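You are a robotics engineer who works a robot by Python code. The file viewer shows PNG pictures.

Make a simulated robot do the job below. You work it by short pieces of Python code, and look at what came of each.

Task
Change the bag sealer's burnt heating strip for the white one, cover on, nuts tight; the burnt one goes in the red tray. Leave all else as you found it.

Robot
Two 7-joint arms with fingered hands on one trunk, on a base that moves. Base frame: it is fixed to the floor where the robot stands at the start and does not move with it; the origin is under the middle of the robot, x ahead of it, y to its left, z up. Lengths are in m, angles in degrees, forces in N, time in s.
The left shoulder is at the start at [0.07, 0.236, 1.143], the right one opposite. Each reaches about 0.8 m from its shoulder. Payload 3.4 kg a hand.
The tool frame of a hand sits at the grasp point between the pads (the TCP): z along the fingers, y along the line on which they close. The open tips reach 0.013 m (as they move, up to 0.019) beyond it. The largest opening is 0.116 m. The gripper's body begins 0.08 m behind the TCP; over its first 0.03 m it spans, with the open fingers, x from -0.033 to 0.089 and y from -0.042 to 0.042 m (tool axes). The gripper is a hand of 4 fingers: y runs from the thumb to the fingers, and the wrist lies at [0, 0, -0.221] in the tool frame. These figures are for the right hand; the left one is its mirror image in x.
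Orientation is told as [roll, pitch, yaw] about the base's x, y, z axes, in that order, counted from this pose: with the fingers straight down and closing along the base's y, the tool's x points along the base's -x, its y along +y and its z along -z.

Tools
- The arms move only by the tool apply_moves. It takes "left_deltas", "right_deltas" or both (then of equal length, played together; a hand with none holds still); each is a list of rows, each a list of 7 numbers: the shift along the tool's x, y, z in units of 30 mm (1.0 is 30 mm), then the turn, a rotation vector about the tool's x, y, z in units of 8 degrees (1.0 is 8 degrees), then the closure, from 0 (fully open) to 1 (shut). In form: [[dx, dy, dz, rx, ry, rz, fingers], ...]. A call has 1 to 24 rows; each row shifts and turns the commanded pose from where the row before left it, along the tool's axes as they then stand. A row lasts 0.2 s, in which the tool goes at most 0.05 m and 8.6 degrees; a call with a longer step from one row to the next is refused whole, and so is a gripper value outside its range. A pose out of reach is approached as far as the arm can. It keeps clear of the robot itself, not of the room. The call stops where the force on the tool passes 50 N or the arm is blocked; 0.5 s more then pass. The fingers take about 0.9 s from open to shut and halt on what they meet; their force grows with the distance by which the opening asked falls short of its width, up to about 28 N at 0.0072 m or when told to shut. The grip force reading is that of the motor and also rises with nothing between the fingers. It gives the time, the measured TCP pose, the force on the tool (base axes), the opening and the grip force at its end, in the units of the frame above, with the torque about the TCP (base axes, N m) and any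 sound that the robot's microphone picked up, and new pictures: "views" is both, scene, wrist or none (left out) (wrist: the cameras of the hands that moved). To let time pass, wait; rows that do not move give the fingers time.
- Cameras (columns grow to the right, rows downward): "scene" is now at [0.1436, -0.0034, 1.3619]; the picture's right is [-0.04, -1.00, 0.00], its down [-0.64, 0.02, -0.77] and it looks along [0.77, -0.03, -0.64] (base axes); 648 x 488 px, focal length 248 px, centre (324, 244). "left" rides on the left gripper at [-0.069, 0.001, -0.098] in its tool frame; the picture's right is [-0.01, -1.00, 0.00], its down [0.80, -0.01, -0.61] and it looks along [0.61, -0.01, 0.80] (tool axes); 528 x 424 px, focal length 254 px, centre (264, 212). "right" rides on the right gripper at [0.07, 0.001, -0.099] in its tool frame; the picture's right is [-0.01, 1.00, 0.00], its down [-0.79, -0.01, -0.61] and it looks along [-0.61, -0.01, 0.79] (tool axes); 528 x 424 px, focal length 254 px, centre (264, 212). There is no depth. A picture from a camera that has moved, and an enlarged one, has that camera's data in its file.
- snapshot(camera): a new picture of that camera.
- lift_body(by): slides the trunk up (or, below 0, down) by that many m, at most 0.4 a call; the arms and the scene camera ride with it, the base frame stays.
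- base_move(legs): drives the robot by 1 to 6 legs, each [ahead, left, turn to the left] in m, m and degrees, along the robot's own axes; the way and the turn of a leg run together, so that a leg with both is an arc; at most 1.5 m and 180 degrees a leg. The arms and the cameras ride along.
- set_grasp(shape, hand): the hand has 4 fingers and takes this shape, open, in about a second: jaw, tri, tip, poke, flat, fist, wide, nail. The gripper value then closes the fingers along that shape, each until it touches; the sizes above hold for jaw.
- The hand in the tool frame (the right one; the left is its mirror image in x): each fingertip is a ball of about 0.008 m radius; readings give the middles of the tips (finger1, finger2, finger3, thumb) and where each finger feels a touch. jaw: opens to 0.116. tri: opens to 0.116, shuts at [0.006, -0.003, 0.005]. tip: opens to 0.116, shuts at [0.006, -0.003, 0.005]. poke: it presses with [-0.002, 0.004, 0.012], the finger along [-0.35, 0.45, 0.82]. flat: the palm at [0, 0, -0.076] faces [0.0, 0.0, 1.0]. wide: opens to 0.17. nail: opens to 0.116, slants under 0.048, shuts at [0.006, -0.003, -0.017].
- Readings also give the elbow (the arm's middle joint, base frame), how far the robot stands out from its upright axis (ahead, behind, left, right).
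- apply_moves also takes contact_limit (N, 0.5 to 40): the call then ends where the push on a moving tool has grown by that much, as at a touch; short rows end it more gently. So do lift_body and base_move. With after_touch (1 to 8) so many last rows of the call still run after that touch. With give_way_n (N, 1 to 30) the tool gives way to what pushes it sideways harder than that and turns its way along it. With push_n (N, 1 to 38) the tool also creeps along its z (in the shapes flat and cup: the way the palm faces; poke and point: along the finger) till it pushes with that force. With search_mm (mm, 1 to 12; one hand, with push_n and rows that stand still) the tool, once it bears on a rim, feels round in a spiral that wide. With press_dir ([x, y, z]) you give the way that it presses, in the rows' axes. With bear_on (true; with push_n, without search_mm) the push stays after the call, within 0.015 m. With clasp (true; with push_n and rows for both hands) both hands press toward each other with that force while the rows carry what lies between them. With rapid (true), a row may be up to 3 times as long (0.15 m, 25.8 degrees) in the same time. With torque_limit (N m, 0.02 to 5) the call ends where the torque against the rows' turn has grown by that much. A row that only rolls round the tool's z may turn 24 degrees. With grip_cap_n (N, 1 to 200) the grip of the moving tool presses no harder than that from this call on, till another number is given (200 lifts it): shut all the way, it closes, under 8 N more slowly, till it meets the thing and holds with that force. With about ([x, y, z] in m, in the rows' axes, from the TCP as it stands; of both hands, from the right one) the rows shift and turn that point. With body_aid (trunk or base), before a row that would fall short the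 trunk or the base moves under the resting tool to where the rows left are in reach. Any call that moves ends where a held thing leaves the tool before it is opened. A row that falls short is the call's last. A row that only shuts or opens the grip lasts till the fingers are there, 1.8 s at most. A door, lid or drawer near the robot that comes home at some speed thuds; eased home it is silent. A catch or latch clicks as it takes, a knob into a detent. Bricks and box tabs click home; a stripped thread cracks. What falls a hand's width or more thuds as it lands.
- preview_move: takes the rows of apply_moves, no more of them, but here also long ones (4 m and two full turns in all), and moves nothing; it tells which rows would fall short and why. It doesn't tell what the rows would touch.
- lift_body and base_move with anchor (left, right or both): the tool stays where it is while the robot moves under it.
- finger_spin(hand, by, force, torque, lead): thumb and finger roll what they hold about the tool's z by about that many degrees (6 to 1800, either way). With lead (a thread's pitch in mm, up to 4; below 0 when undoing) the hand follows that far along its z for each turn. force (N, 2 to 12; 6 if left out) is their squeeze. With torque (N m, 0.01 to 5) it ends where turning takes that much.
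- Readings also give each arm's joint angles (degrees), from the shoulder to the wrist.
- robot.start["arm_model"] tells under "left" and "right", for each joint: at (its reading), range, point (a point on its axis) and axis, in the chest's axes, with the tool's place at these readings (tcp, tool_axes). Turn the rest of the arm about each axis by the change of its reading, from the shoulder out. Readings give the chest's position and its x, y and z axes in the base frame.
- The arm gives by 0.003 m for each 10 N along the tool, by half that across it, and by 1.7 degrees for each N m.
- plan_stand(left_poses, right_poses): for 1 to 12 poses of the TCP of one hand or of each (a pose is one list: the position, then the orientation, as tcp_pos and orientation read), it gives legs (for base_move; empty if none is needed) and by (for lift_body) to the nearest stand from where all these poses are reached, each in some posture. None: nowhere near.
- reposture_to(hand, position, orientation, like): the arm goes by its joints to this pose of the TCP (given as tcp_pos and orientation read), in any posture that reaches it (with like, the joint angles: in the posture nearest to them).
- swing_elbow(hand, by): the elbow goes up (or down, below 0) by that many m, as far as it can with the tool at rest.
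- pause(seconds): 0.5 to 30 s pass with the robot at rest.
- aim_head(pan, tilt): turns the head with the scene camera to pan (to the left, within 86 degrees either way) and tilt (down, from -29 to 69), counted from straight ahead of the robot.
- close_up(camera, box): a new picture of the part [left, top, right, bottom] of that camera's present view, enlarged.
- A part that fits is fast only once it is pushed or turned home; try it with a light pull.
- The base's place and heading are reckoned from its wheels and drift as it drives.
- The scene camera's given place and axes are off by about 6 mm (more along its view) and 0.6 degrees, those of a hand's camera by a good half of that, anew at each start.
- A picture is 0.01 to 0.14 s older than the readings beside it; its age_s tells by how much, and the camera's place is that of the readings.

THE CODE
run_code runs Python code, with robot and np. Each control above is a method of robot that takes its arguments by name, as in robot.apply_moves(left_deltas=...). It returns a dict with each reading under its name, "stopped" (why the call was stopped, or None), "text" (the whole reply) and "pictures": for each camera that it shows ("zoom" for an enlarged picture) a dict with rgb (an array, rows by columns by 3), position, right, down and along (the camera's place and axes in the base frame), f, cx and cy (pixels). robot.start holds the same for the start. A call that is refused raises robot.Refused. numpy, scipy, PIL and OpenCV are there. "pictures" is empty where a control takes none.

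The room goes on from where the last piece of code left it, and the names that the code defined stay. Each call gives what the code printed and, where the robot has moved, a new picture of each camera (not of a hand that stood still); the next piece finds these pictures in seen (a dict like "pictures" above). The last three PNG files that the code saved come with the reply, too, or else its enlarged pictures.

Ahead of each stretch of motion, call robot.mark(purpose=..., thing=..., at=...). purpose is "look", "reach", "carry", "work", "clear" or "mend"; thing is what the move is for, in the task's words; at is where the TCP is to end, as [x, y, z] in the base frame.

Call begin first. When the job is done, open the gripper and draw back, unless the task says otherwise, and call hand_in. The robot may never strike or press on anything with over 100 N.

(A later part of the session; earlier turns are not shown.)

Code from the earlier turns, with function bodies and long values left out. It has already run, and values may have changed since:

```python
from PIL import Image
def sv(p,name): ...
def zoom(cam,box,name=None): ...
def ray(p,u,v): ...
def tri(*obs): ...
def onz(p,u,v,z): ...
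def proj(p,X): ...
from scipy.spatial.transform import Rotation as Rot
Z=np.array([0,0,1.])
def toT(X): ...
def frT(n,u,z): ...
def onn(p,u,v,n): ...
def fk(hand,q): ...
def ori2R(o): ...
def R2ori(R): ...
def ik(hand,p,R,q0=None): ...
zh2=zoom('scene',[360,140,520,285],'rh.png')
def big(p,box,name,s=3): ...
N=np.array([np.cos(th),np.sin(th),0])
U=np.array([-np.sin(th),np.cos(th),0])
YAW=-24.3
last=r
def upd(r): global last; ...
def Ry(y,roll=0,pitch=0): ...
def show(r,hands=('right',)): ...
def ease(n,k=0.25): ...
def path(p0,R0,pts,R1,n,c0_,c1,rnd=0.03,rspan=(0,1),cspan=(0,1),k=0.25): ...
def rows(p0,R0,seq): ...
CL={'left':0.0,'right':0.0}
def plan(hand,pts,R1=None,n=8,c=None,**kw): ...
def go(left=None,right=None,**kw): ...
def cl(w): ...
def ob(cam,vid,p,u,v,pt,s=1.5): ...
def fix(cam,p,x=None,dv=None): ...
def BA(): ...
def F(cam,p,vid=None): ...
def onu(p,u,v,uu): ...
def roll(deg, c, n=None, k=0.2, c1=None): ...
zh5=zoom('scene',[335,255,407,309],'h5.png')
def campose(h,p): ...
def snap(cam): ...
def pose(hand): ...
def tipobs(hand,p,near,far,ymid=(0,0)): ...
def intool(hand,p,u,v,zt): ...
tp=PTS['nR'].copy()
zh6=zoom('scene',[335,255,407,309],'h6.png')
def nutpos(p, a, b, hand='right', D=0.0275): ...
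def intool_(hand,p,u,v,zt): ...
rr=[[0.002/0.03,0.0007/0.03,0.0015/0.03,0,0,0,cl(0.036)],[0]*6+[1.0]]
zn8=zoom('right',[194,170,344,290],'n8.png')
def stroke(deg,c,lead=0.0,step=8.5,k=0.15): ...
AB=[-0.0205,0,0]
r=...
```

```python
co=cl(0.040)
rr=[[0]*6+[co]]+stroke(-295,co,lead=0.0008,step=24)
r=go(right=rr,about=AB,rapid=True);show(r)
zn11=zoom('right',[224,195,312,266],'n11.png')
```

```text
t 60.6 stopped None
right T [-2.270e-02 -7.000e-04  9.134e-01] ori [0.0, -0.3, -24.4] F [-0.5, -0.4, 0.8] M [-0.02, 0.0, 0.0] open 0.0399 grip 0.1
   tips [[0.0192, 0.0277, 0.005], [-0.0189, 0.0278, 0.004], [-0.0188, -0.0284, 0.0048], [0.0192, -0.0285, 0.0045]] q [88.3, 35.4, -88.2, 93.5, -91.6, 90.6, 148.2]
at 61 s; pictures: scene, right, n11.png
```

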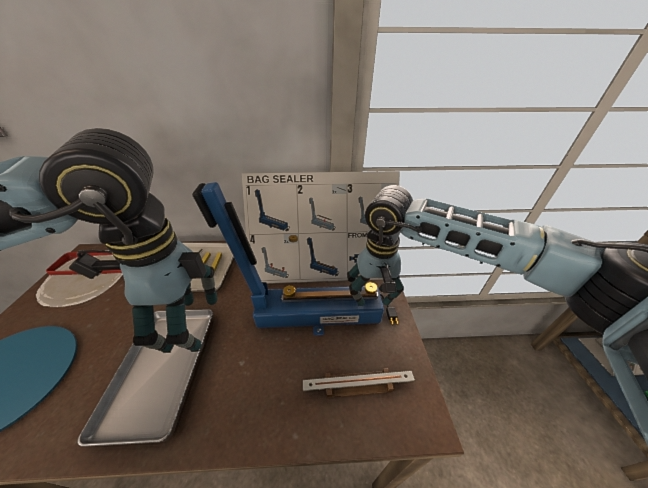

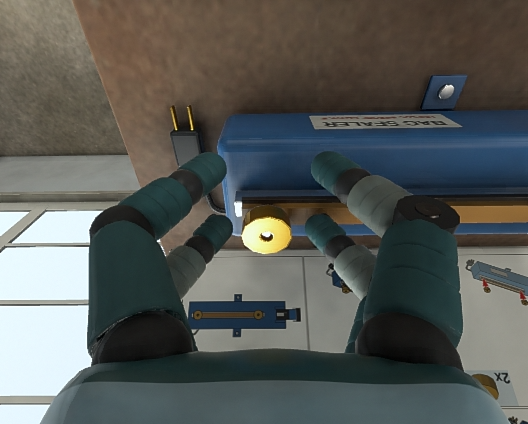

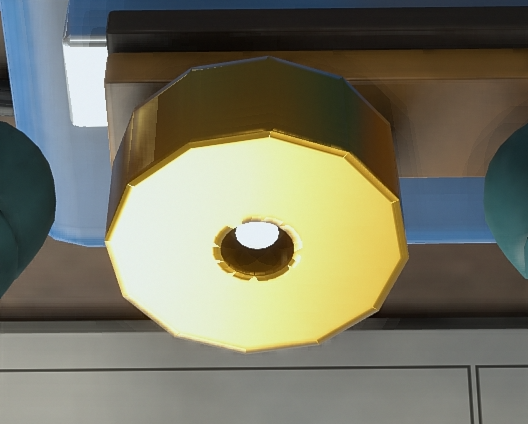

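```python
x=nutpos(zn11,(105,241),(408,256));print(x, nutpos(zn11,(269,131),(245,352)))
d=np.array([-0.0,0,0])+x-np.array([-0.019,0,0.001]);print(d)
d=np.clip(d,-0.002,0.002)
robot.mark(purpose="work",thing="right nut",at=(tp+U*0.018).round(3).tolist())
AB0=np.array([-0.0195,0,0])
rr=[[*map(float,d/0.03),0,0,0,cl(0.034)],[0]*6+[1.0]]+stroke(300,1.0,lead=0.003,step=20)+[[0]*6+[1.0]]*2
r=go(right=rr,about=AB0.tolist(),rapid=True);show(r)
zn12=zoom('right',[224,195,312,266],'n12.png')
```

```text
[-0.0195 -0.0013  0.0007] [-0.0206 -0.0014  0.002 ]
[-0.0005 -0.0013 -0.0003]
t 69.9 stopped None
right T [-0.0133  0.0137  0.9156] ori [0.3, 0.3, -84.1] F [0.1, 2.0, -3.9] M [0.1, -0.01, 0.0] open 0.0067 grip 19.5
   tips [[0.0188, 0.0051, 0.0042], [-0.0193, 0.0178, 0.004], [-0.0188, -0.0176, 0.004], [0.0195, -0.0039, 0.0019]] q [87.8, 31.9, -87.9, 89.7, -92.0, 90.3, -152.4]
   left_mean force [-0.29, -0.47, -0.12]
   right_mean force [0.05, 1.93, -4.35]
   right_touch [None, [-0.0199, 0.0134, 0.0045], [-0.019, -0.0133, 0.0038], None]
at 71 s; pictures: scene, right, n12.png
```

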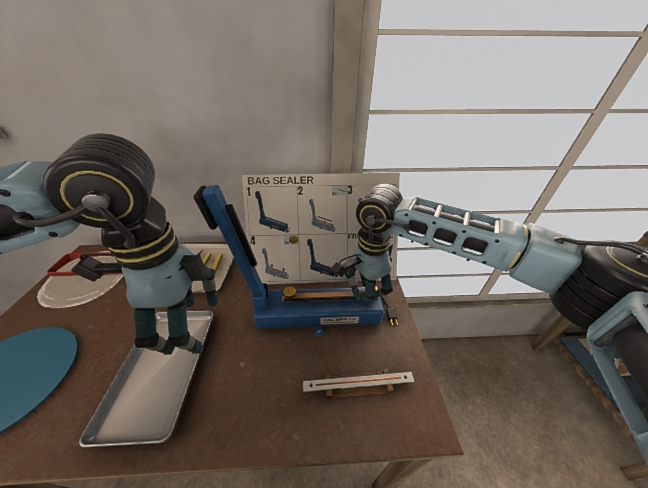

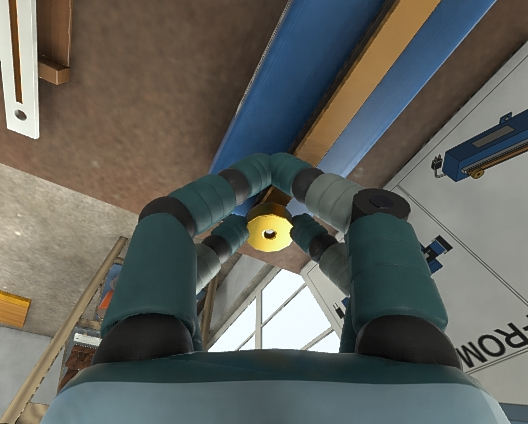

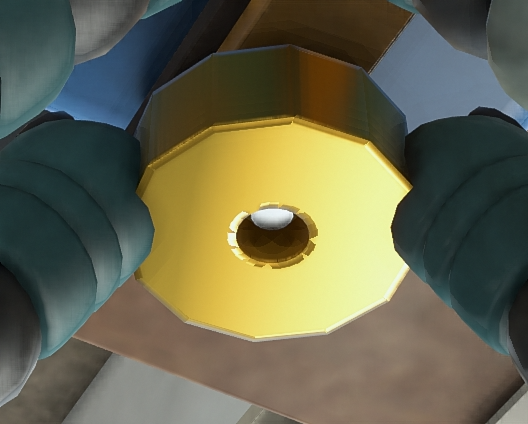

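```python
import cv2
LOG=[]
def cycle(deg,dfix=(0,0,0),pull=0.0017,pitch=0.001,extra=0.0):
    co=cl(0.039)
    rr=[[0]*6+[co]]+stroke(-deg,co,lead=pull*360/deg,step=24)
    r=go(right=rr,about=AB0.tolist(),rapid=True)
    zo=zoom('right',[224,195,312,266],'open.png')
    rr=[[0]*6+[1.0]]+stroke(deg,1.0,lead=pitch+pull*360/deg,step=22)+[[0]*6+[1.0]]*2
    if any(dfix): rr=[[*map(float,np.array(dfix)/0.03),0,0,0,cl(0.034)]]+rr
    r=go(right=rr,about=AB0.tolist(),rapid=True)
    zc=zoom('right',[224,195,312,266],'shut.png')
    LOG.append((zo,zc,r));print(r['time'],r['stopped'],toT(r['right_tcp_pos']),r['right_mean force'] if 'right_mean force' in r else None,r['right_wrist_torque'],r.get('right_touch'),[l for l in r['text'].split('\n') if 'sound' in l or 'hear' in l])
    return r
for i in range(2):
    r=cycle(300)
    Fm=np.array(r['right_mean force'])
    if r['stopped'] or Fm[2]>-1.8 or np.linalg.norm(Fm[:2])>8: break
```

```text
86.9 None [-0.0117  0.0136  0.9154] [2.32, -0.02, -3.63] [0.06, -0.03, 0.01] [None, [-0.0175, 0.0135, 0.0039], [-0.0195, -0.013, 0.0042], None] []
100.7 None [-0.0141  0.0154  0.9182] [1.45, 6.98, -6.46] [0.15, 0.0, 0.02] [None, [-0.0197, 0.0143, 0.004], [-0.0217, -0.0134, 0.0041], None] []
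at 101 s; pictures: scene, right, open.png, shut.png
```

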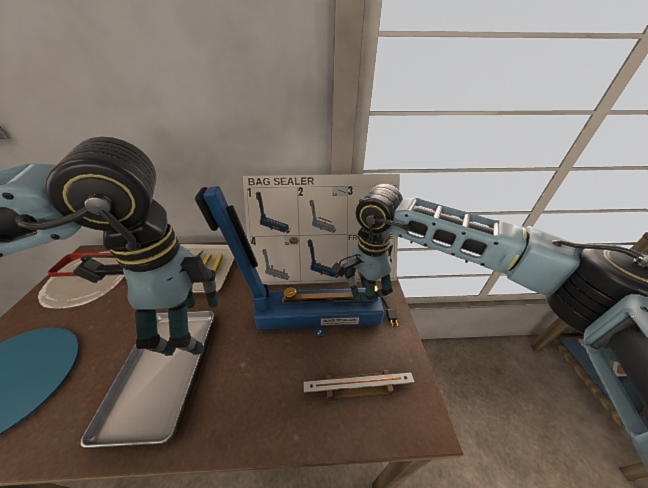

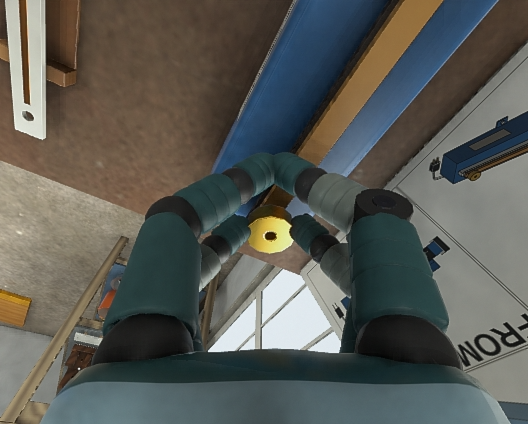

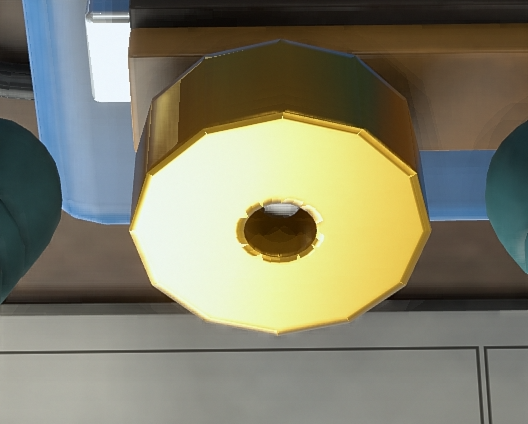

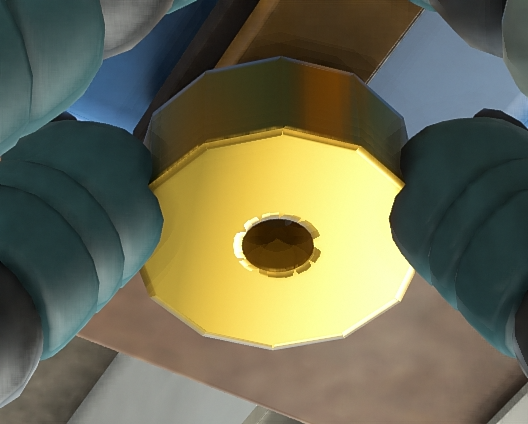

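```python
from scipy import ndimage as ndi
def toolcam(hand,p):
    P,R=campose(hand,p);q=fix(hand,p);q=dict(q)
    q['position']=R.T@(q['position']-P)
    for k in('right','down','along'): q[k]=R.T@q[k]
    return q
def projN(q,X):
    d=X-q['position'];w=d@q['along'];return np.stack([q['cx']+q['f']*(d@q['right'])/w,q['cy']+q['f']*(d@q['down'])/w],-1)
RN=0.0139;HN=0.011
def nutmodel(q,x,ph,tilt=(0,0)):
    a=ph+np.arange(13)*np.pi/6;Rt=Rot.from_rotvec([tilt[0],tilt[1],0]).as_matrix()
    top=np.c_[RN*np.cos(a),RN*np.sin(a),0*a+0.0003]@Rt.T+x;bot=np.c_[RN*np.cos(a),RN*np.sin(a),0*a+HN]@Rt.T+x
    return projN(q,top),projN(q,bot)
def fitnut(p,x0,hand='right',name=None,span=0.004):
    q=toolcam(hand,p);im=np.asarray(p['rgb']).astype(float)
    g=np.stack([np.stack([ndi.gaussian_filter(im[...,c],1.5,order=o) for c in range(3)],-1) for o in((0,1),(1,0))],0)
    t=np.linspace(.08,.92,10)[:,None,None]
    def score(v,G=g):
        T,B=nutmodel(q,v[:3],v[3]);E=T[1:]-T[:-1];n=np.c_[E[:,1],-E[:,0]];n/=np.linalg.norm(n,axis=1)[:,None]
        S=(T[:-1]+t*E).reshape(-1,2);n=np.tile(n,(10,1));s=np.zeros(len(S))
        for c in range(3):
            s+=(ndi.map_coordinates(G[0,...,c],[S[:,1],S[:,0]],order=1)*n[:,0]+ndi.map_coordinates(G[1,...,c],[S[:,1],S[:,0]],order=1)*n[:,1])**2
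        return -np.mean(np.sqrt(np.minimum(np.sqrt(s),25)))
    from scipy.optimize import differential_evolution
    b=[(x0[i]-span,x0[i]+span) for i in range(3)]+[(0,np.pi/6)]
    s=differential_evolution(score,b,seed=1,popsize=25,tol=1e-4,maxiter=80,polish=False)
    if name:
        o=np.ascontiguousarray(im.astype('uint8'));T,B=nutmodel(q,s.x[:3],s.x[3])
        for P_ in T: cv2.circle(o,tuple(int(round(v)) for v in P_),2,(255,0,0),-1)
        for P_ in B: cv2.circle(o,tuple(int(round(v)) for v in P_),1,(0,255,255),-1)
        Image.fromarray(o).save(name)
    return s.x[:3].round(4),round(np.degrees(s.x[3]),1),round(-s.fun,2)
import time;t0=time.time()
print(fitnut(zn11,[-0.019,0,0.001],name='f1.png'),time.time()-t0)
for zo,zc,_ in LOG: print(fitnut(zo,[-0.019,0,0.001],name='f2.png'),fitnut(zc,[-0.019,0,0.001],name='f3.png'))
```

```text
(array([-0.0205, -0.0012,  0.0016]), np.float64(4.2), np.float64(4.59)) 1.9467947483062744
(array([-0.0196,  0.0005,  0.0029]), np.float64(6.4), np.float64(4.63)) (array([-0.0188, -0.    ,  0.0021]), np.float64(0.0), np.float64(3.89))
(array([-0.0202,  0.001 ,  0.0038]), np.float64(0.3), np.float64(4.63)) (array([-0.0213,  0.0006,  0.0029]), np.float64(0.7), np.float64(3.88))
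at 101 s; pictures: f1.png, f2.png, f3.png
```

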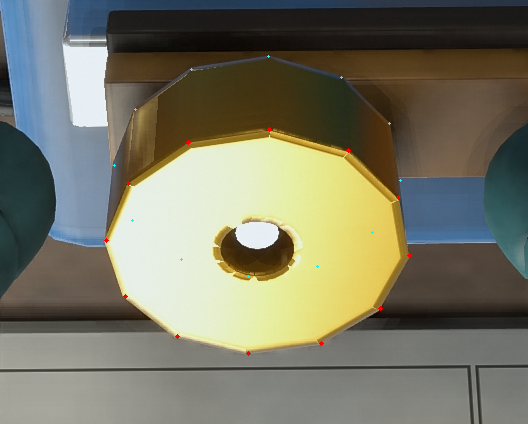

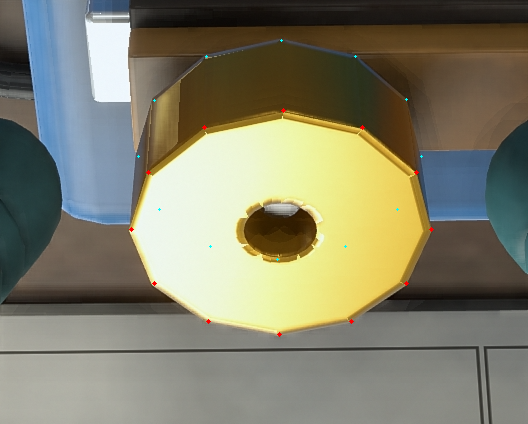

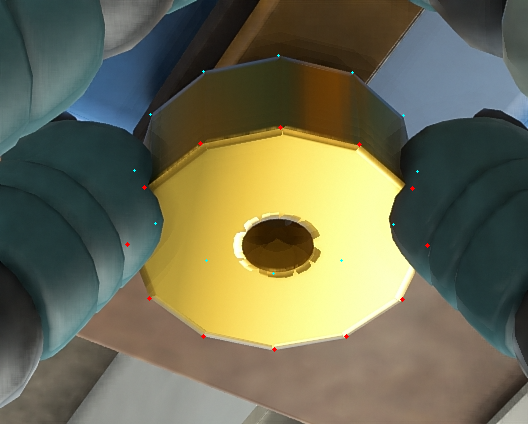

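```python
RN=0.0138
TGT=np.array([-0.0192,0,0.0005]);AB0=np.array([-0.0192,0,0])
def cycle(deg,pull=0.0015,pitch=0.001,back=None,dz=0.0):
    co=cl(0.039);back=deg if back is None else back
    rr=[[0]*6+[co]]+stroke(-back,co,lead=(pull+dz)*360/back,step=24)
    r=go(right=rr,about=AB0.tolist(),rapid=True)
    if r['stopped']: show(r);return r
    zo=zoom('right',[224,195,312,266]);x,ph,sc=fitnut(zo,TGT,name='open.png')
    d=x-TGT
    if sc<3.5 or np.abs(d).max()>0.0038: print('fit?',x,sc);r['stopped']='fit';return r
    rr=[[*map(float,d/0.03),0,0,0,1.0],[0]*6+[1.0]]+stroke(deg,1.0,lead=pitch+pull*360/deg,step=22)+[[0]*6+[1.0]]*2
    r=go(right=rr,about=AB0.tolist(),rapid=True)
    zc=zoom('right',[224,195,312,266]);xc=fitnut(zc,TGT,name='shut.png')
    LOG.append((zo,zc,r));print(r['time'],r['stopped'],toT(r['right_tcp_pos']),'open',x,ph,'shut',xc[0],xc[1],'F',r.get('right_mean force'),r['right_wrist_torque'],[l for l in r['text'].split('\n') if 'sound' in l or 'hear' in l])
    return r
for i in range(2):
    r=cycle(300,dz=0.002 if i==0 else 0)
    if r['stopped']: break
    Fm=np.array(r['right_mean force'])
    if Fm[2]>-1.8 or np.linalg.norm(Fm[:2])>9: break
```

```text
fit? [-0.0232  0.0008  0.0038] 5.0
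at 106 s; pictures: scene, right, open.png
```

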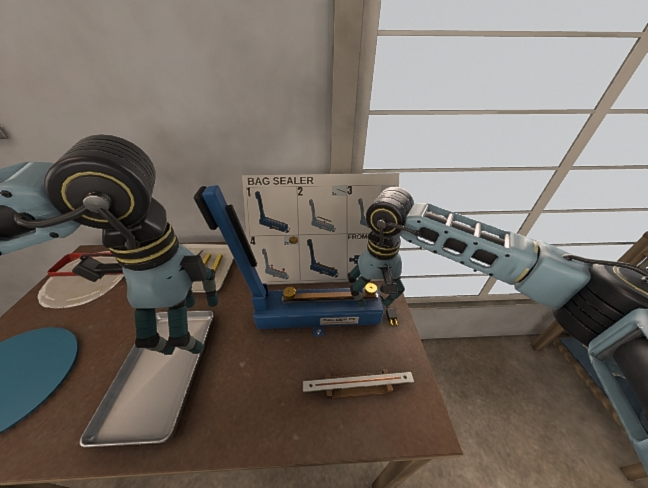

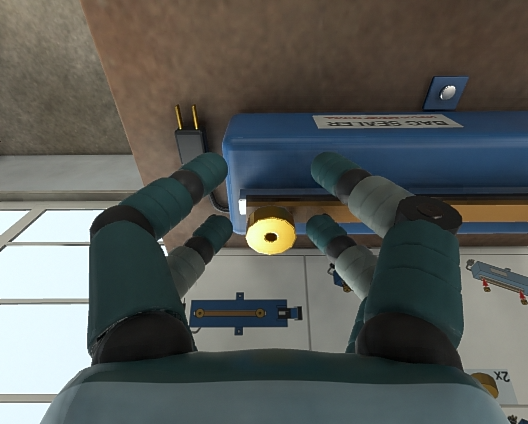

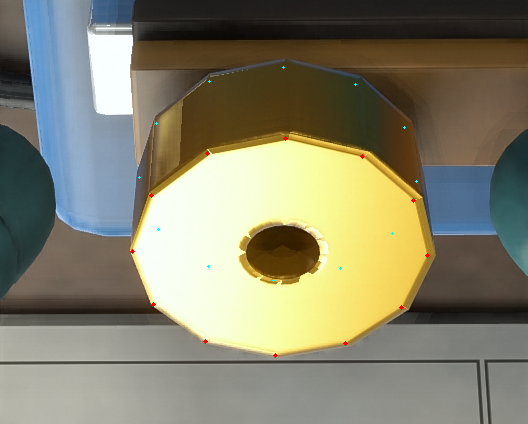

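```python
from scipy.optimize import differential_evolution
HN=0.0112
def fitnut(p,x0,hand='right',name=None,span=0.004,zfix=None):
    q=toolcam(hand,p);im=np.asarray(p['rgb']).astype(float)
    G=np.stack([np.stack([ndi.gaussian_filter(im[...,c],1.3,order=o) for c in range(3)],-1) for o in((0,1),(1,0))],0)
    t=np.linspace(.08,.92,10)[:,None,None]
    def edges(A,B):
        E=B-A;n=np.c_[E[:,1],-E[:,0]];n/=np.linalg.norm(n,axis=1)[:,None]
        S=(A+t*E).reshape(-1,2);n=np.tile(n,(10,1));s=np.zeros(len(S))
        for c in range(3):
            s+=(ndi.map_coordinates(G[0,...,c],[S[:,1],S[:,0]],order=1)*n[:,0]+ndi.map_coordinates(G[1,...,c],[S[:,1],S[:,0]],order=1)*n[:,1])**2
        return np.sqrt(np.minimum(np.sqrt(s),10)).mean()
    def score(v):
        T,B=nutmodel(q,v[:3],v[3]);o=np.argsort((B[:-1,1]+B[1:,1]))[:4]
        return -(edges(T[:-1],T[1:])*0.6+edges(B[o],B[o+1])*0.4)
    b=[(x0[i]-span,x0[i]+span) for i in range(3)]+[(0,np.pi/6)]
    if zfix is not None: b[2]=(zfix-1e-5,zfix+1e-5)
    s=min((differential_evolution(score,b,seed=k,popsize=25,tol=1e-4,maxiter=70,polish=False) for k in(1,2)),key=lambda s:s.fun)
    if name:
        o=np.ascontiguousarray(im.astype('uint8'));T,B=nutmodel(q,s.x[:3],s.x[3])
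        for P_ in T: cv2.circle(o,tuple(int(round(v)) for v in P_),2,(255,0,0),-1)
        for P_ in B: cv2.circle(o,tuple(int(round(v)) for v in P_),1,(0,255,255),-1)
        Image.fromarray(o).save(name)
    return s.x[:3].round(4),round(float(np.degrees(s.x[3])),1),round(float(-s.fun),2)
zo=zoom('right',[224,195,312,266]);print(fitnut(zo,TGT,name='open.png'))
print(fitnut(zn11,TGT))
for a,b,_ in LOG: print(fitnut(a,TGT),fitnut(b,TGT))
```

```text
(array([-0.0201,  0.0011,  0.0009]), 1.6, 3.13)
(array([-0.0203, -0.0011,  0.0016]), 3.6, 3.16)
(array([-0.0195,  0.0005,  0.003 ]), 5.8, 3.15) (array([-0.0195, -0.0001,  0.0032]), 1.2, 2.89)
(array([-0.0199,  0.001 ,  0.0036]), 29.3, 3.15) (array([-0.0213,  0.0005,  0.0029]), 2.9, 2.87)
at 106 s; pictures: open.png
```

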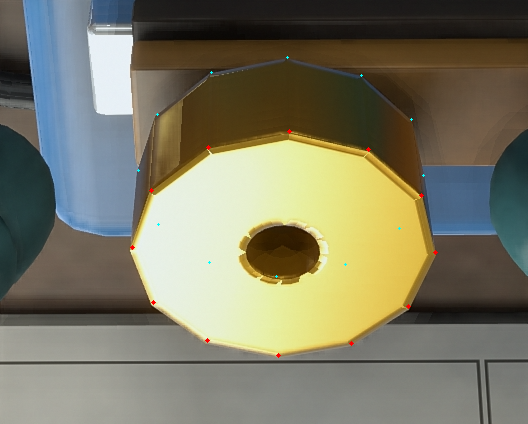

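```python
def undo(deg,pull=0.0015,pitch=0.001):
    zo=zoom('right',[224,195,312,266]);x,ph,sc=fitnut(zo,TGT,name='open.png');d=x-TGT
    if sc<2.8 or np.abs(d).max()>0.0038: print('fit?',x,sc);return None
    rr=[[*map(float,d/0.03),0,0,0,1.0]]+stroke(deg,1.0,lead=pitch+pull*360/deg,step=22)+[[0]*6+[1.0]]*2
    rr.insert(1,[0]*6+[1.0])
    r=go(right=rr,about=AB0.tolist(),rapid=True)
    zc=zoom('right',[224,195,312,266]);xc=fitnut(zc,TGT,name='shut.png')
    LOG.append((zo,zc,r));P,R=campose('right',zo)
    print(r['time'],r['stopped'],'open',x,ph,'top',toT(P+R@x),'shut',xc[0],xc[1],'F',r.get('right_mean force'),r['right_wrist_torque'],[l for l in r['text'].split('\n') if 'sound' in l or 'hear' in l])
    return r
def back(deg,dz=0.0015):
    co=cl(0.039)
    return go(right=[[0]*6+[co]]+stroke(-deg,co,lead=dz*360/deg,step=24),about=AB0.tolist(),rapid=True)
def held(r):
    if r is None or r['stopped']: return False
    Fm=np.array(r['right_mean force']);return Fm[2]<-1.8 and np.linalg.norm(Fm[:2])<9
r=undo(300)
if held(r):
    back(300);r=undo(300)
```

```text
110.5 None open [-0.0207  0.0012  0.0015] 1.0 top [-0.0015 -0.0017  0.9138] shut [-0.0178 -0.0008 -0.0007] 13.8 F [-2.89, -1.69, -0.54] [0.01, 0.02, -0.03] []
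at 111 s; pictures: scene, right, open.png, shut.png
```

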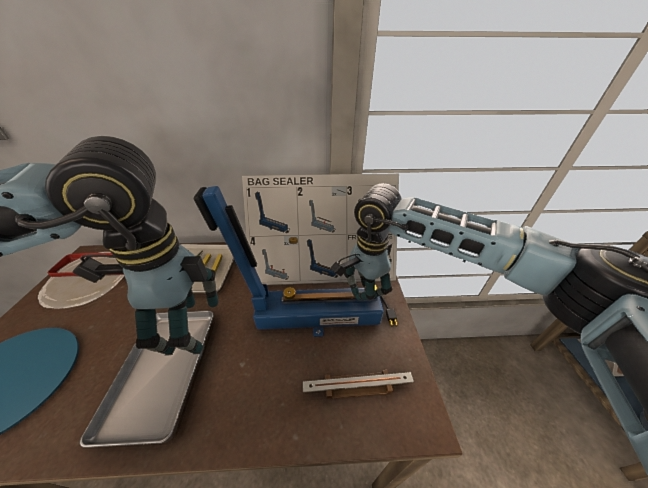

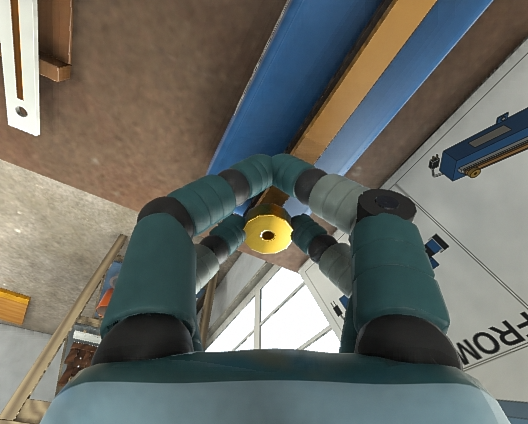

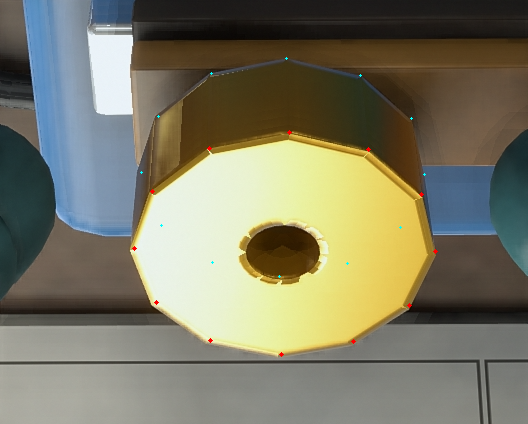

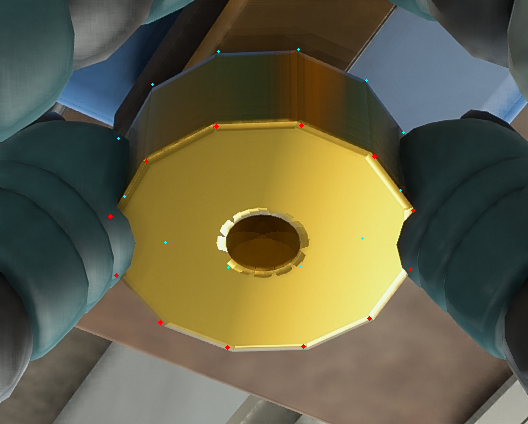

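```python
r=go(right=[[0,0,-0.001/0.03,0,0,0,1.0]]*2+[[0]*6+[1.0]]*2);show(r)
zc=zoom('right',[224,195,312,266]);print(fitnut(zc,TGT,name='shut.png'))
```

```text
t 114.2 stopped None
right T [-0.0111  0.0142  0.9204] ori [0.2, 0.2, -84.2] F [-2.6, -1.5, -2.4] M [0.03, 0.01, -0.05] open 0.0095 grip 20.1
   tips [[0.0184, 0.0061, 0.0028], [-0.0186, 0.0169, 0.004], [-0.0192, -0.0194, 0.0045], [0.0188, -0.0045, 0.0022]] q [86.0, 31.1, -85.2, 88.8, -93.6, 92.4, -152.7]
   left_mean force [0.25, 0.18, 0.35]
   right_mean force [-2.02, -1.72, -1.88]
   right_touch [None, [-0.0177, 0.0123, 0.0037], [-0.0184, -0.0144, 0.0037], None]
(array([-0.0186, -0.0011,  0.0005]), 12.7, 2.9)
at 115 s; pictures: scene, shut.png
```

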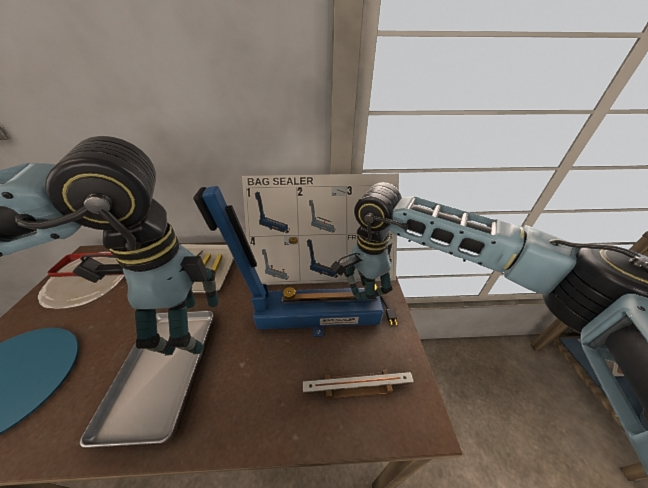

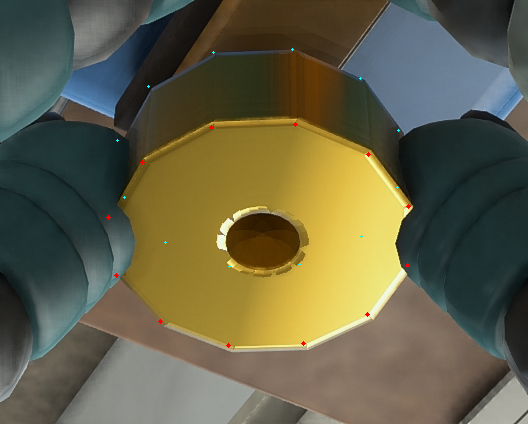

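```python
robot.mark(purpose="carry",thing="right nut",at=(np.array(last['right_tcp_pos'])+Z*0.016).round(3).tolist())
r=go(right=[[0,0,-0.002/0.03,0,0,0,1.0]]*8+[[0]*6+[1.0]]*2,contact_limit=6);show(r)
zc=zoom('right',[224,195,312,266]);print(fitnut(zc,TGT,name='shut.png'))
zh=zoom('scene',[335,255,407,309],'h.png')
```

```text
t 118.0 stopped None
right T [-0.0116  0.0156  0.9366] ori [0.2, 0.2, -84.2] F [0.5, 0.1, -0.9] M [0.0, 0.01, -0.02] open 0.0095 grip 19.8
   tips [[0.0184, 0.0061, 0.0028], [-0.0186, 0.0169, 0.004], [-0.0192, -0.0194, 0.0045], [0.0188, -0.0045, 0.0022]] q [87.4, 31.1, -84.2, 89.0, -92.4, 94.1, -152.5]
   left_mean force [0.19, 0.12, 0.47]
   right_mean force [-0.1, -0.36, -0.23]
   right_touch [None, [-0.0177, 0.0123, 0.0043], [-0.0188, -0.0136, 0.004], None]
(array([-0.0183, -0.0007, -0.0002]), 12.6, 2.97)
at 121 s; pictures: scene, right, shut.png, h.png
```

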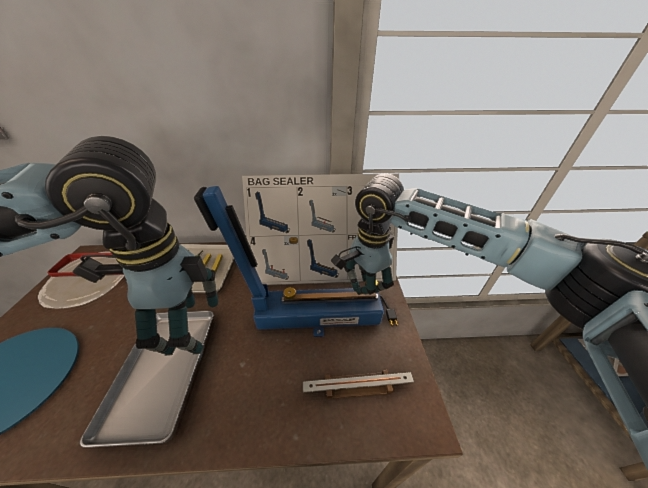

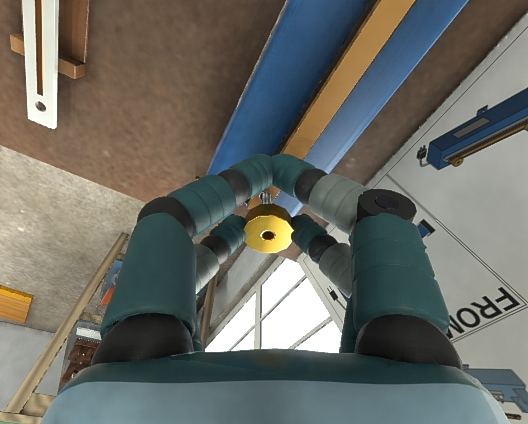

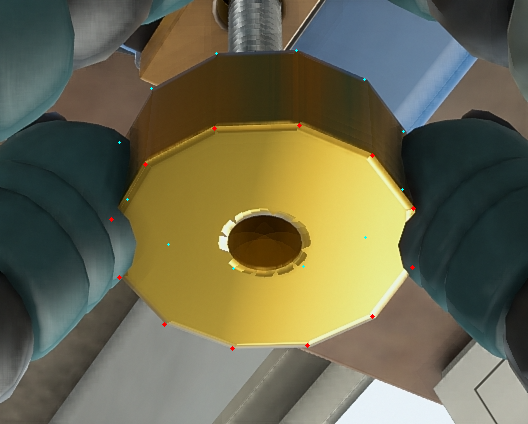

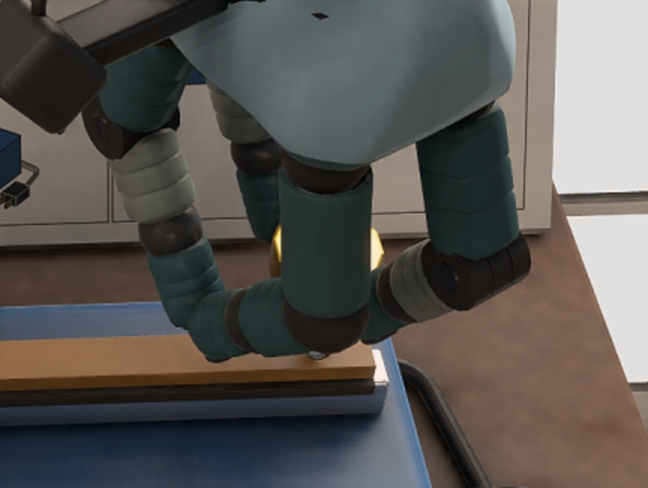

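```python
PIN=np.array([-0.019,0,0])
def yaw_of(R): return (R2ori(R)[2]-YAW)
def pinpath(hand,y0,pts,y1,n,c1=None,pin=PIN,rspan=(0,1),cspan=(0,1),rnd=0.03,k=0.2,start=None):
    # path of the pinch point with the yaw going from y0 to y1 (may exceed 180)
    p0,R0=pose(hand) if start is None else start;c1=CL[hand] if c1 is None else c1
    dy=(yaw_of(R0)-y0+180)%360-180;y0=y0+dy
    base=path(p0+R0@pin,R0,pts,R0,n,CL[hand],c1,rnd=rnd,cspan=cspan,k=k);seq=[]
    E=Rot.from_matrix(R0@Ry(y0).T).as_rotvec()
    for (p,_,c),s in zip(base,ease(n,k)):
        sr=np.clip((s-rspan[0])/(rspan[1]-rspan[0]),0,1)
        R=Rot.from_rotvec(E*(1-s)).as_matrix()@Ry(y0+(y1-y0)*sr);seq.append((p-R@pin,R,c))
    return rows(p0,R0,seq),seq
NUTR_PARK=frT(-0.095,0.0,0)
rr,seq=pinpath('right',300,[frT(-0.003,-0.002,0.96),NUTR_PARK+Z*0.96,NUTR_PARK+Z*0.852],0,22,rspan=(0.0,0.68))
print(np.abs(np.array(rr)).max(0))
for p,R,c in seq: print(toT(p+R@PIN),round(yaw_of(R)))
```

```text
[4.43054974e-01 5.76060027e-01 3.83588570e-01 2.33130714e-03
 2.38417211e-03 3.12683793e+00 1.00000000e+00]
[-0.0029  0.      0.9376] -63
[-3.100e-03 -3.000e-04  9.415e-01] -71
[-4.800e-03 -8.000e-04  9.478e-01] -86
[-0.0106 -0.0013  0.9547] -105
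[-0.0212 -0.0015  0.9589] -131
[-0.0326 -0.0014  0.96  ] -156
[-0.0441 -0.0011  0.96  ] 179
[-5.56e-02 -9.00e-04  9.60e-01] 154
[-6.710e-02 -6.000e-04  9.599e-01] 129
[-7.84e-02 -4.00e-04  9.58e-01] 104
[-8.800e-02 -2.000e-04  9.519e-01] 79
[-0.0934 -0.      0.9418] 54
[-0.095  -0.      0.9305] 29
[-0.095 -0.     0.919] 4
[-0.095  -0.      0.9075] 0
[-0.095  -0.      0.8959] 0
[-0.095  -0.      0.8844] 0
[-0.095  -0.      0.8729] 0
[-0.095  -0.      0.8638] 0
[-0.095  -0.      0.8572] 0
[-0.095  -0.      0.8533] 0
[-0.095 -0.     0.852] 0
at 123 s; pictures: none, as the robot has not moved
```

```python
robot.mark(purpose="carry",thing="right nut",at=(NUTR_PARK-N*0.019+Z*0.835).round(3).tolist())
r=go(right=rr,rapid=True);show(r)
zc=zoom('right',[224,195,312,266]);print(fitnut(zc,TGT,name='shut.png'))
if not r['stopped']:
    r=go(right=[[0,0,0.002/0.03,0,0,0,1.0]]*14,contact_limit=3);show(r)
    print(toT(pose('right')[0]))
    zc=zoom('right',[204,165,332,268],'down.png')
    zh=zoom('scene',[335,305,425,373],'h.png')
```

```text
t 128.1 stopped None
right T [-0.1136 -0.0028  0.8511] ori [0.1, 0.0, -24.3] F [-0.2, -0.9, 0.1] M [0.04, 0.03, 0.0] open 0.0095 grip 19.6
   tips [[0.0184, 0.0061, 0.0028], [-0.0186, 0.0169, 0.004], [-0.0192, -0.0194, 0.0045], [0.0188, -0.0045, 0.0022]] q [78.0, 44.4, -89.9, 115.5, -101.5, 86.1, 161.4]
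   right_touch [None, [-0.0183, 0.012, 0.0047], [-0.0195, -0.0144, 0.0038], None]
(array([-0.0198, -0.0004,  0.0013]), 11.0, 2.94)
t 133.2 stopped stopped in row 11 (right hand): the force on the tool changed by as much as was asked; the commanded pose now lies on the row's line, as far along as the tool got
right T [-0.1132 -0.0025  0.8331] ori [0.0, -0.1, -24.3] F [0.4, -0.8, 1.6] M [-0.05, -0.03, 0.0] open 0.0095 grip 20.2
   tips [[0.0184, 0.0061, 0.0028], [-0.0186, 0.0169, 0.004], [-0.0185, -0.0178, 0.0033], [0.0188, -0.0045, 0.0022]] q [76.2, 43.8, -91.0, 114.2, -103.7, 84.4, 161.0]
   right_touch [None, [-0.0181, 0.0127, 0.0032], [-0.0191, -0.0139, 0.0047], None]
[-0.1125 -0.001   0.8342]
at 135 s; pictures: scene, right, shut.png, down.png, h.png
```

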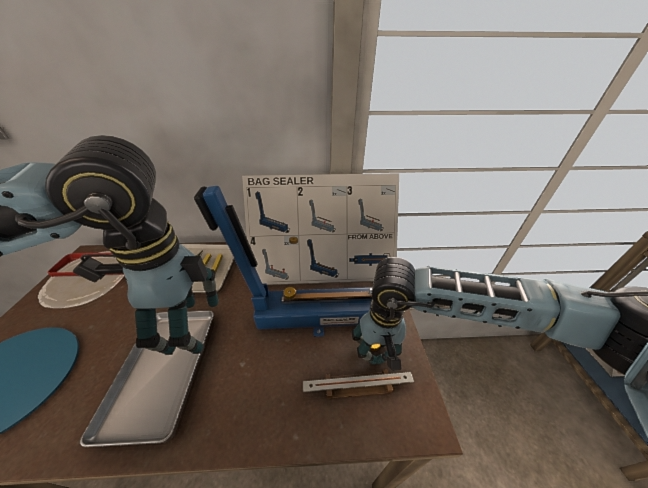

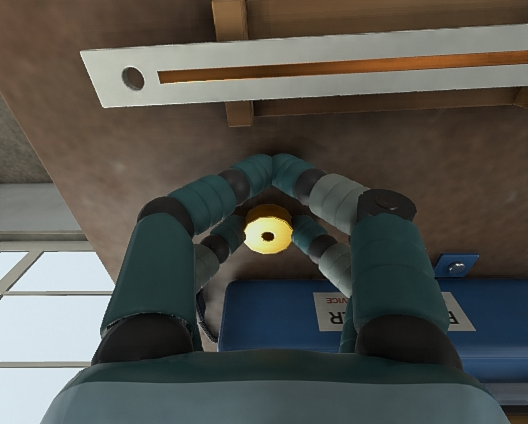

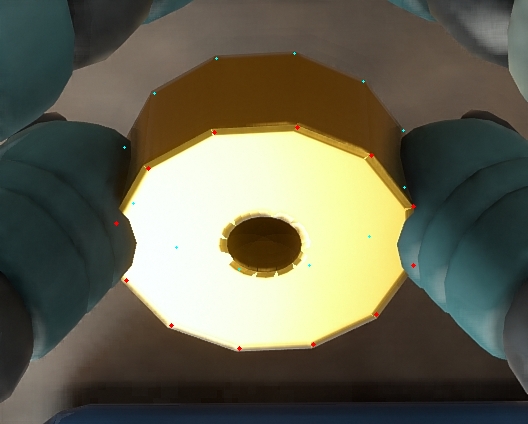

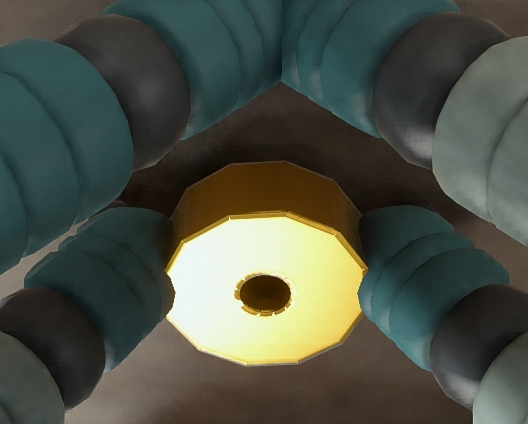

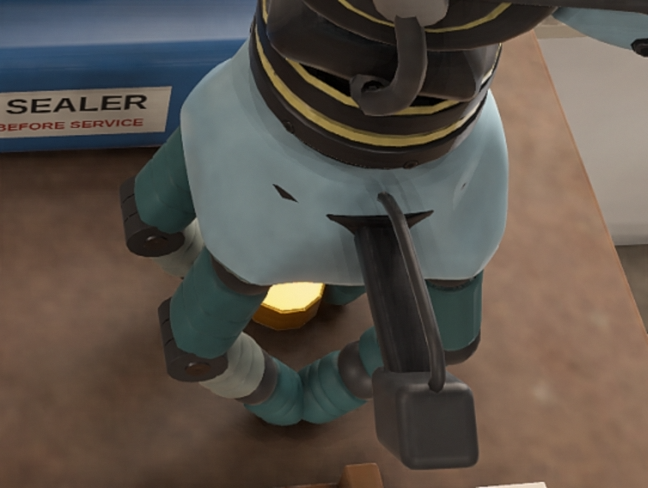

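```python
zlv=zoom('scene',[180,180,340,310],'lv.png')
zlv2=zoom('scene',[240,262,312,316],'lv2.png')
zp=zoom('scene',[345,272,399,312],'post.png')
```

```text
at 139 s; pictures: lv.png, lv2.png, post.png
```

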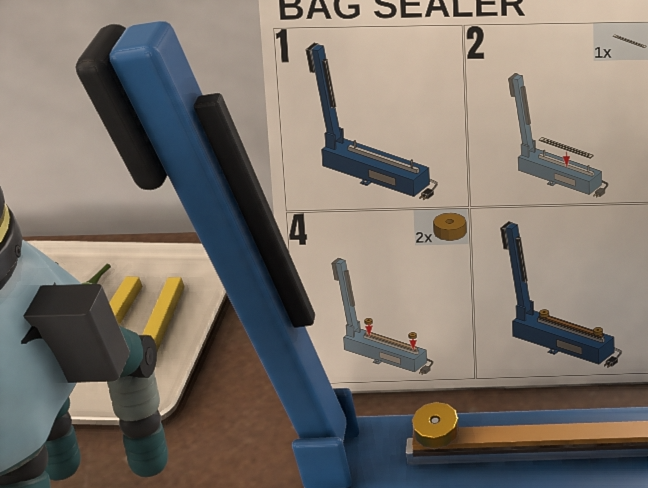

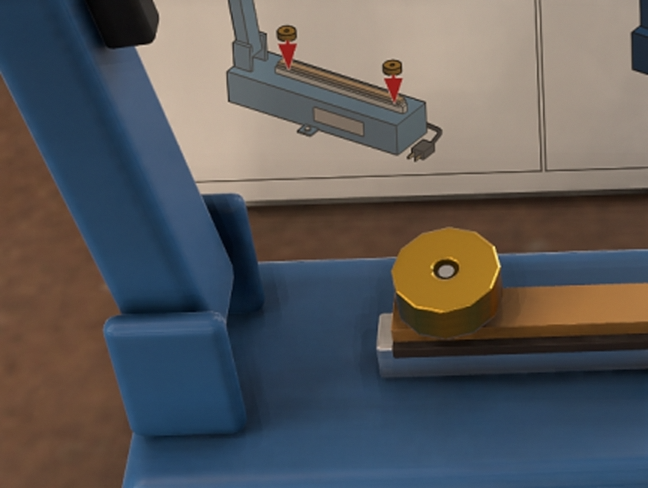

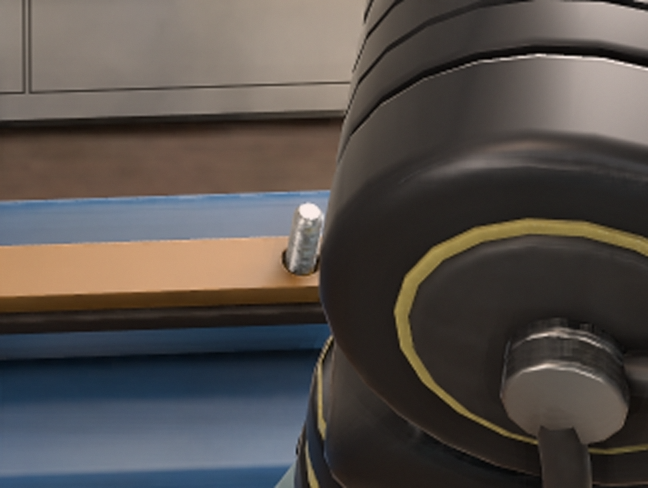

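```python
a=fix('scene',zlv);b=fix('scene',zlv2);c=fix('scene',zp);n0=-0.0036
nl=onn(b,445,269,n0);print('nutL',toT(nl))
for nm,p,u,v,dn in [('pad top far',a,220,95,.007),('pad top near',a,213,108,-.007),('pad bot far',a,315,317,.007),('pad bot near',a,309,325,-.007),('bar far edge low',b,233,270,.011),('bar far edge',b,160,100,.011),('bar near edge',b,218,310,-.011),('cheek near top',b,226,315,-.016),('cheek far top',b,245,197,.016),('bar top',a,166,23,.011),('body top',b,240,434,-.017)]:
    print(nm,(toT(onn(p,u,v,n0+dn))-toT(nl)*[1,1,0]).round(4))
print('post top',toT(onn(c,309,211,-0.003)),'hole',toT(onn(c,302,261,-0.003)),'post dia',np.linalg.norm(onn(c,290,240,-.003)-onn(c,320,242,-.003)),'hole dia',np.linalg.norm(onn(c,281,261,-.003)-onn(c,323,261,-.003)))
```

```text
nutL [-0.0036  0.1886  0.9092]
pad top far [0.007  0.0796 1.1374]
pad top near [-0.007   0.079   1.1389]
pad bot far [0.007  0.0602 0.9929]
pad bot near [-0.007   0.0599  1.0005]
bar far edge low [0.011  0.0574 0.8981]
bar far edge [0.011  0.0656 0.9629]
bar near edge [-0.011   0.0565  0.9092]
cheek near top [-0.016   0.0531  0.9133]
cheek far top [0.016  0.0516 0.921 ]
bar top [0.011  0.0962 1.1721]
body top [-0.017   0.0565  0.8653]
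post top [-0.003  -0.0014  0.9087] hole [-0.003  -0.0018  0.8935] post dia 0.0061349043466504515 hole dia 0.008458581054429213
at 139 s; pictures: none, as the robot has not moved
```

```python
a=fix('scene',zh5)
k1=toT(onn(a,122,275,-0.0046-0.019));k2=toT(onn(a,578,265,-0.0046-0.019));print('open .031',k1,k2,(k1[1]-k2[1])/2)
k3=toT(onn(a,98,150,-0.0046+0.019));print(k3)
a=fix('scene',zh6)
k1=toT(onn(a,180,280,-0.003-0.019));k3=toT(onn(a,159,150,-0.003+0.019));print('shut',k1,k3)
a=fix('scene',zh2)
P=np.array(robot.start['right_tcp_pos'])
o,d=ray(a,170,355);X=o+d*((P[0]-0.019-o[0])/d[0]);print('full open',X-P)
```

```text
open .031 [-0.0236  0.0559  0.9479] [-0.0236 -0.0554  0.9466] 0.05565
[0.0144 0.0578 0.9517]
shut [-0.022   0.0415  0.9436] [0.016  0.0422 0.9494]
full open [-0.019       0.06506398  0.04657291]
at 139 s; pictures: none, as the robot has not moved
```

```python
robot.mark(purpose="clear",thing="right nut",at=(NUTR_PARK-N*0.019+Z*0.9).round(3).tolist())
co=cl(0.037)
r=go(right=[[0]*6+[co]])
zc=zoom('right',[224,195,312,266]);print(fitnut(zc,TGT,name='open.png'));PARK_R=(zc,fitnut(zc,TGT))
robot.mark(purpose="reach",thing="left nut",at=frT(-0.0228,0.184,0.926).round(3).tolist())
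rr,seq=pinpath('right',0,[frT(-0.095,0.0,0.90),frT(-0.07,0.15,0.93),frT(-0.0036,0.183,0.926)],0,13,rnd=0.04)
for p,R,c in seq: print(toT(p+R@PIN),end=' ')
r=go(right=rr);show(r)
zc=zoom('right',[224,175,312,246]);x=fitnut(zc,[-0.019,0.005,0.016],name='open2.png',span=0.006);print(x)
zh=zoom('scene',[240,225,340,305],'h.png')
```

```text
(array([-0.0195, -0.    ,  0.0013]), 11.0, 3.14)
[-0.0938 -0.0012  0.8398] [-0.0941 -0.0009  0.855 ] [-0.0941  0.0027  0.8801] [-0.0917  0.019   0.9002] [-0.0877  0.0435  0.9087] [-0.0835  0.0692  0.9138] [-0.0792  0.0948  0.919 ] [-0.0744  0.1203  0.924 ] [-0.0633  0.1439  0.9274] [-0.0442  0.162   0.9282] [-0.0218  0.174   0.9271] [-0.0082  0.1807  0.9263] [-0.0036  0.183   0.926 ] t 141.3 stopped stopped in row 2 (right hand): the held thing left the tool; the commanded pose is now the measured one
right T [-0.1133 -0.0013  0.8354] ori [0.0, -0.1, -24.3] F [-0.5, 0.3, 2.1] M [-0.04, 0.05, -0.01] open 0.0358 grip 0.1
   tips [[0.019, 0.0261, 0.0055], [-0.0188, 0.0272, 0.0059], [-0.0185, -0.027, 0.005], [0.0188, -0.0256, 0.0052]] q [76.1, 43.9, -90.8, 114.3, -103.7, 84.5, 161.0]
   right_touch [[0.0188, 0.0284, 0.0137], [-0.0172, 0.0292, 0.0141], [-0.0181, -0.0301, 0.0143], [0.0188, -0.029, 0.0137]]
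(array([-0.0185,  0.    ,  0.0112]), 10.0, 1.65)
at 141 s; pictures: scene, right, open.png, open2.png, h.png
```

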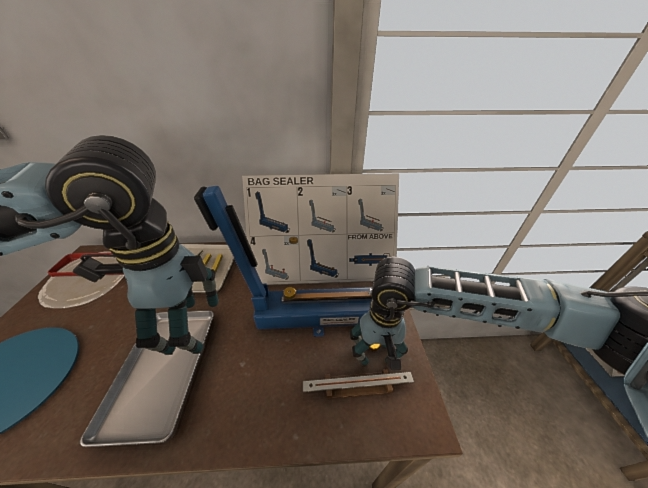

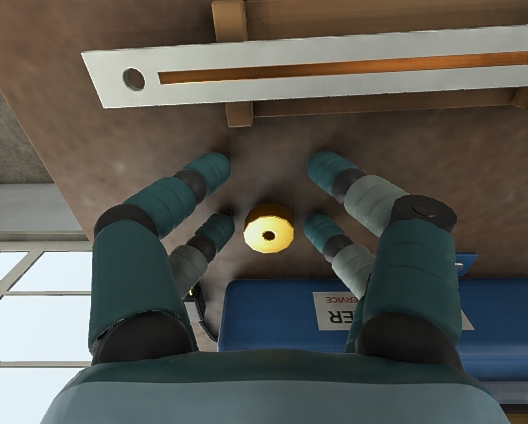

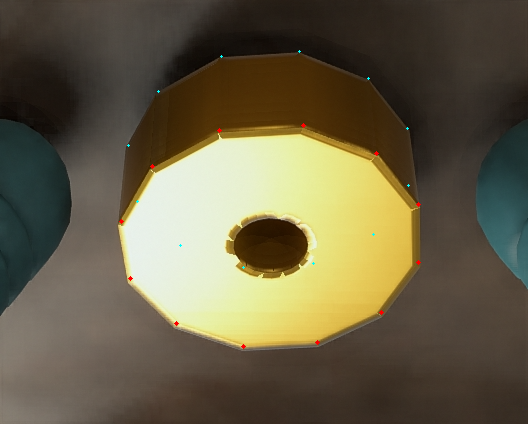

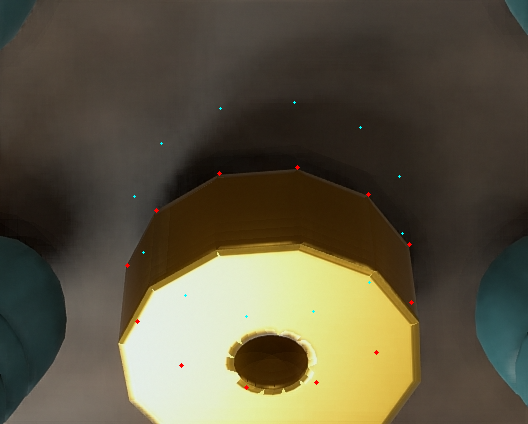

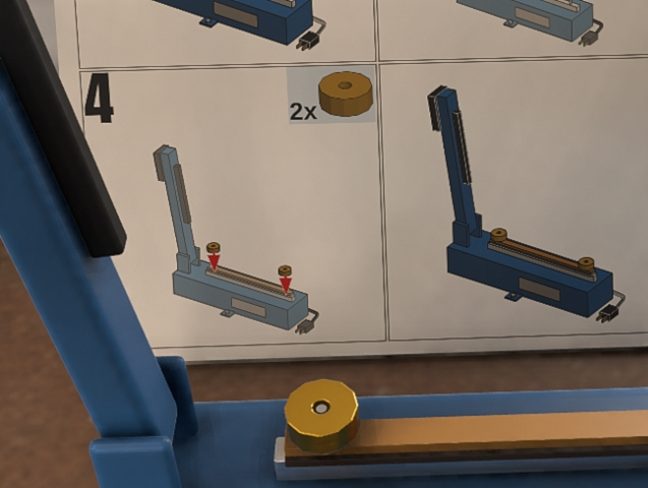

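```python
rr,seq=pinpath('right',0,[frT(-0.095,0.0,0.90),frT(-0.07,0.15,0.93),frT(-0.0036,0.183,0.926)],0,13,rnd=0.04)
r=go(right=rr);show(r)
zc=zoom('right',[224,175,312,246]);x=fitnut(zc,[-0.019,0.005,0.016],name='open2.png',span=0.006);print(x)
zh=zoom('scene',[240,225,340,305],'h.png')
zh2_=zoom('scene',[350,325,404,365],'park.png')
```

```text
t 144.5 stopped None
right T [-0.0209  0.1819  0.9252] ori [0.0, 0.0, -24.3] F [-0.4, -0.1, -0.1] M [-0.04, 0.04, -0.02] open 0.0359 grip 0.1
   tips [[0.0194, 0.027, 0.0048], [-0.0188, 0.0272, 0.0059], [-0.0182, -0.0258, 0.0051], [0.0188, -0.0256, 0.0052]] q [86.8, 0.3, -84.5, 66.0, -95.3, 93.6, 155.2]
(array([-0.0176,  0.0051,  0.015 ]), 0.6, 3.12)
at 144 s; pictures: scene, right, open2.png, h.png, park.png
```

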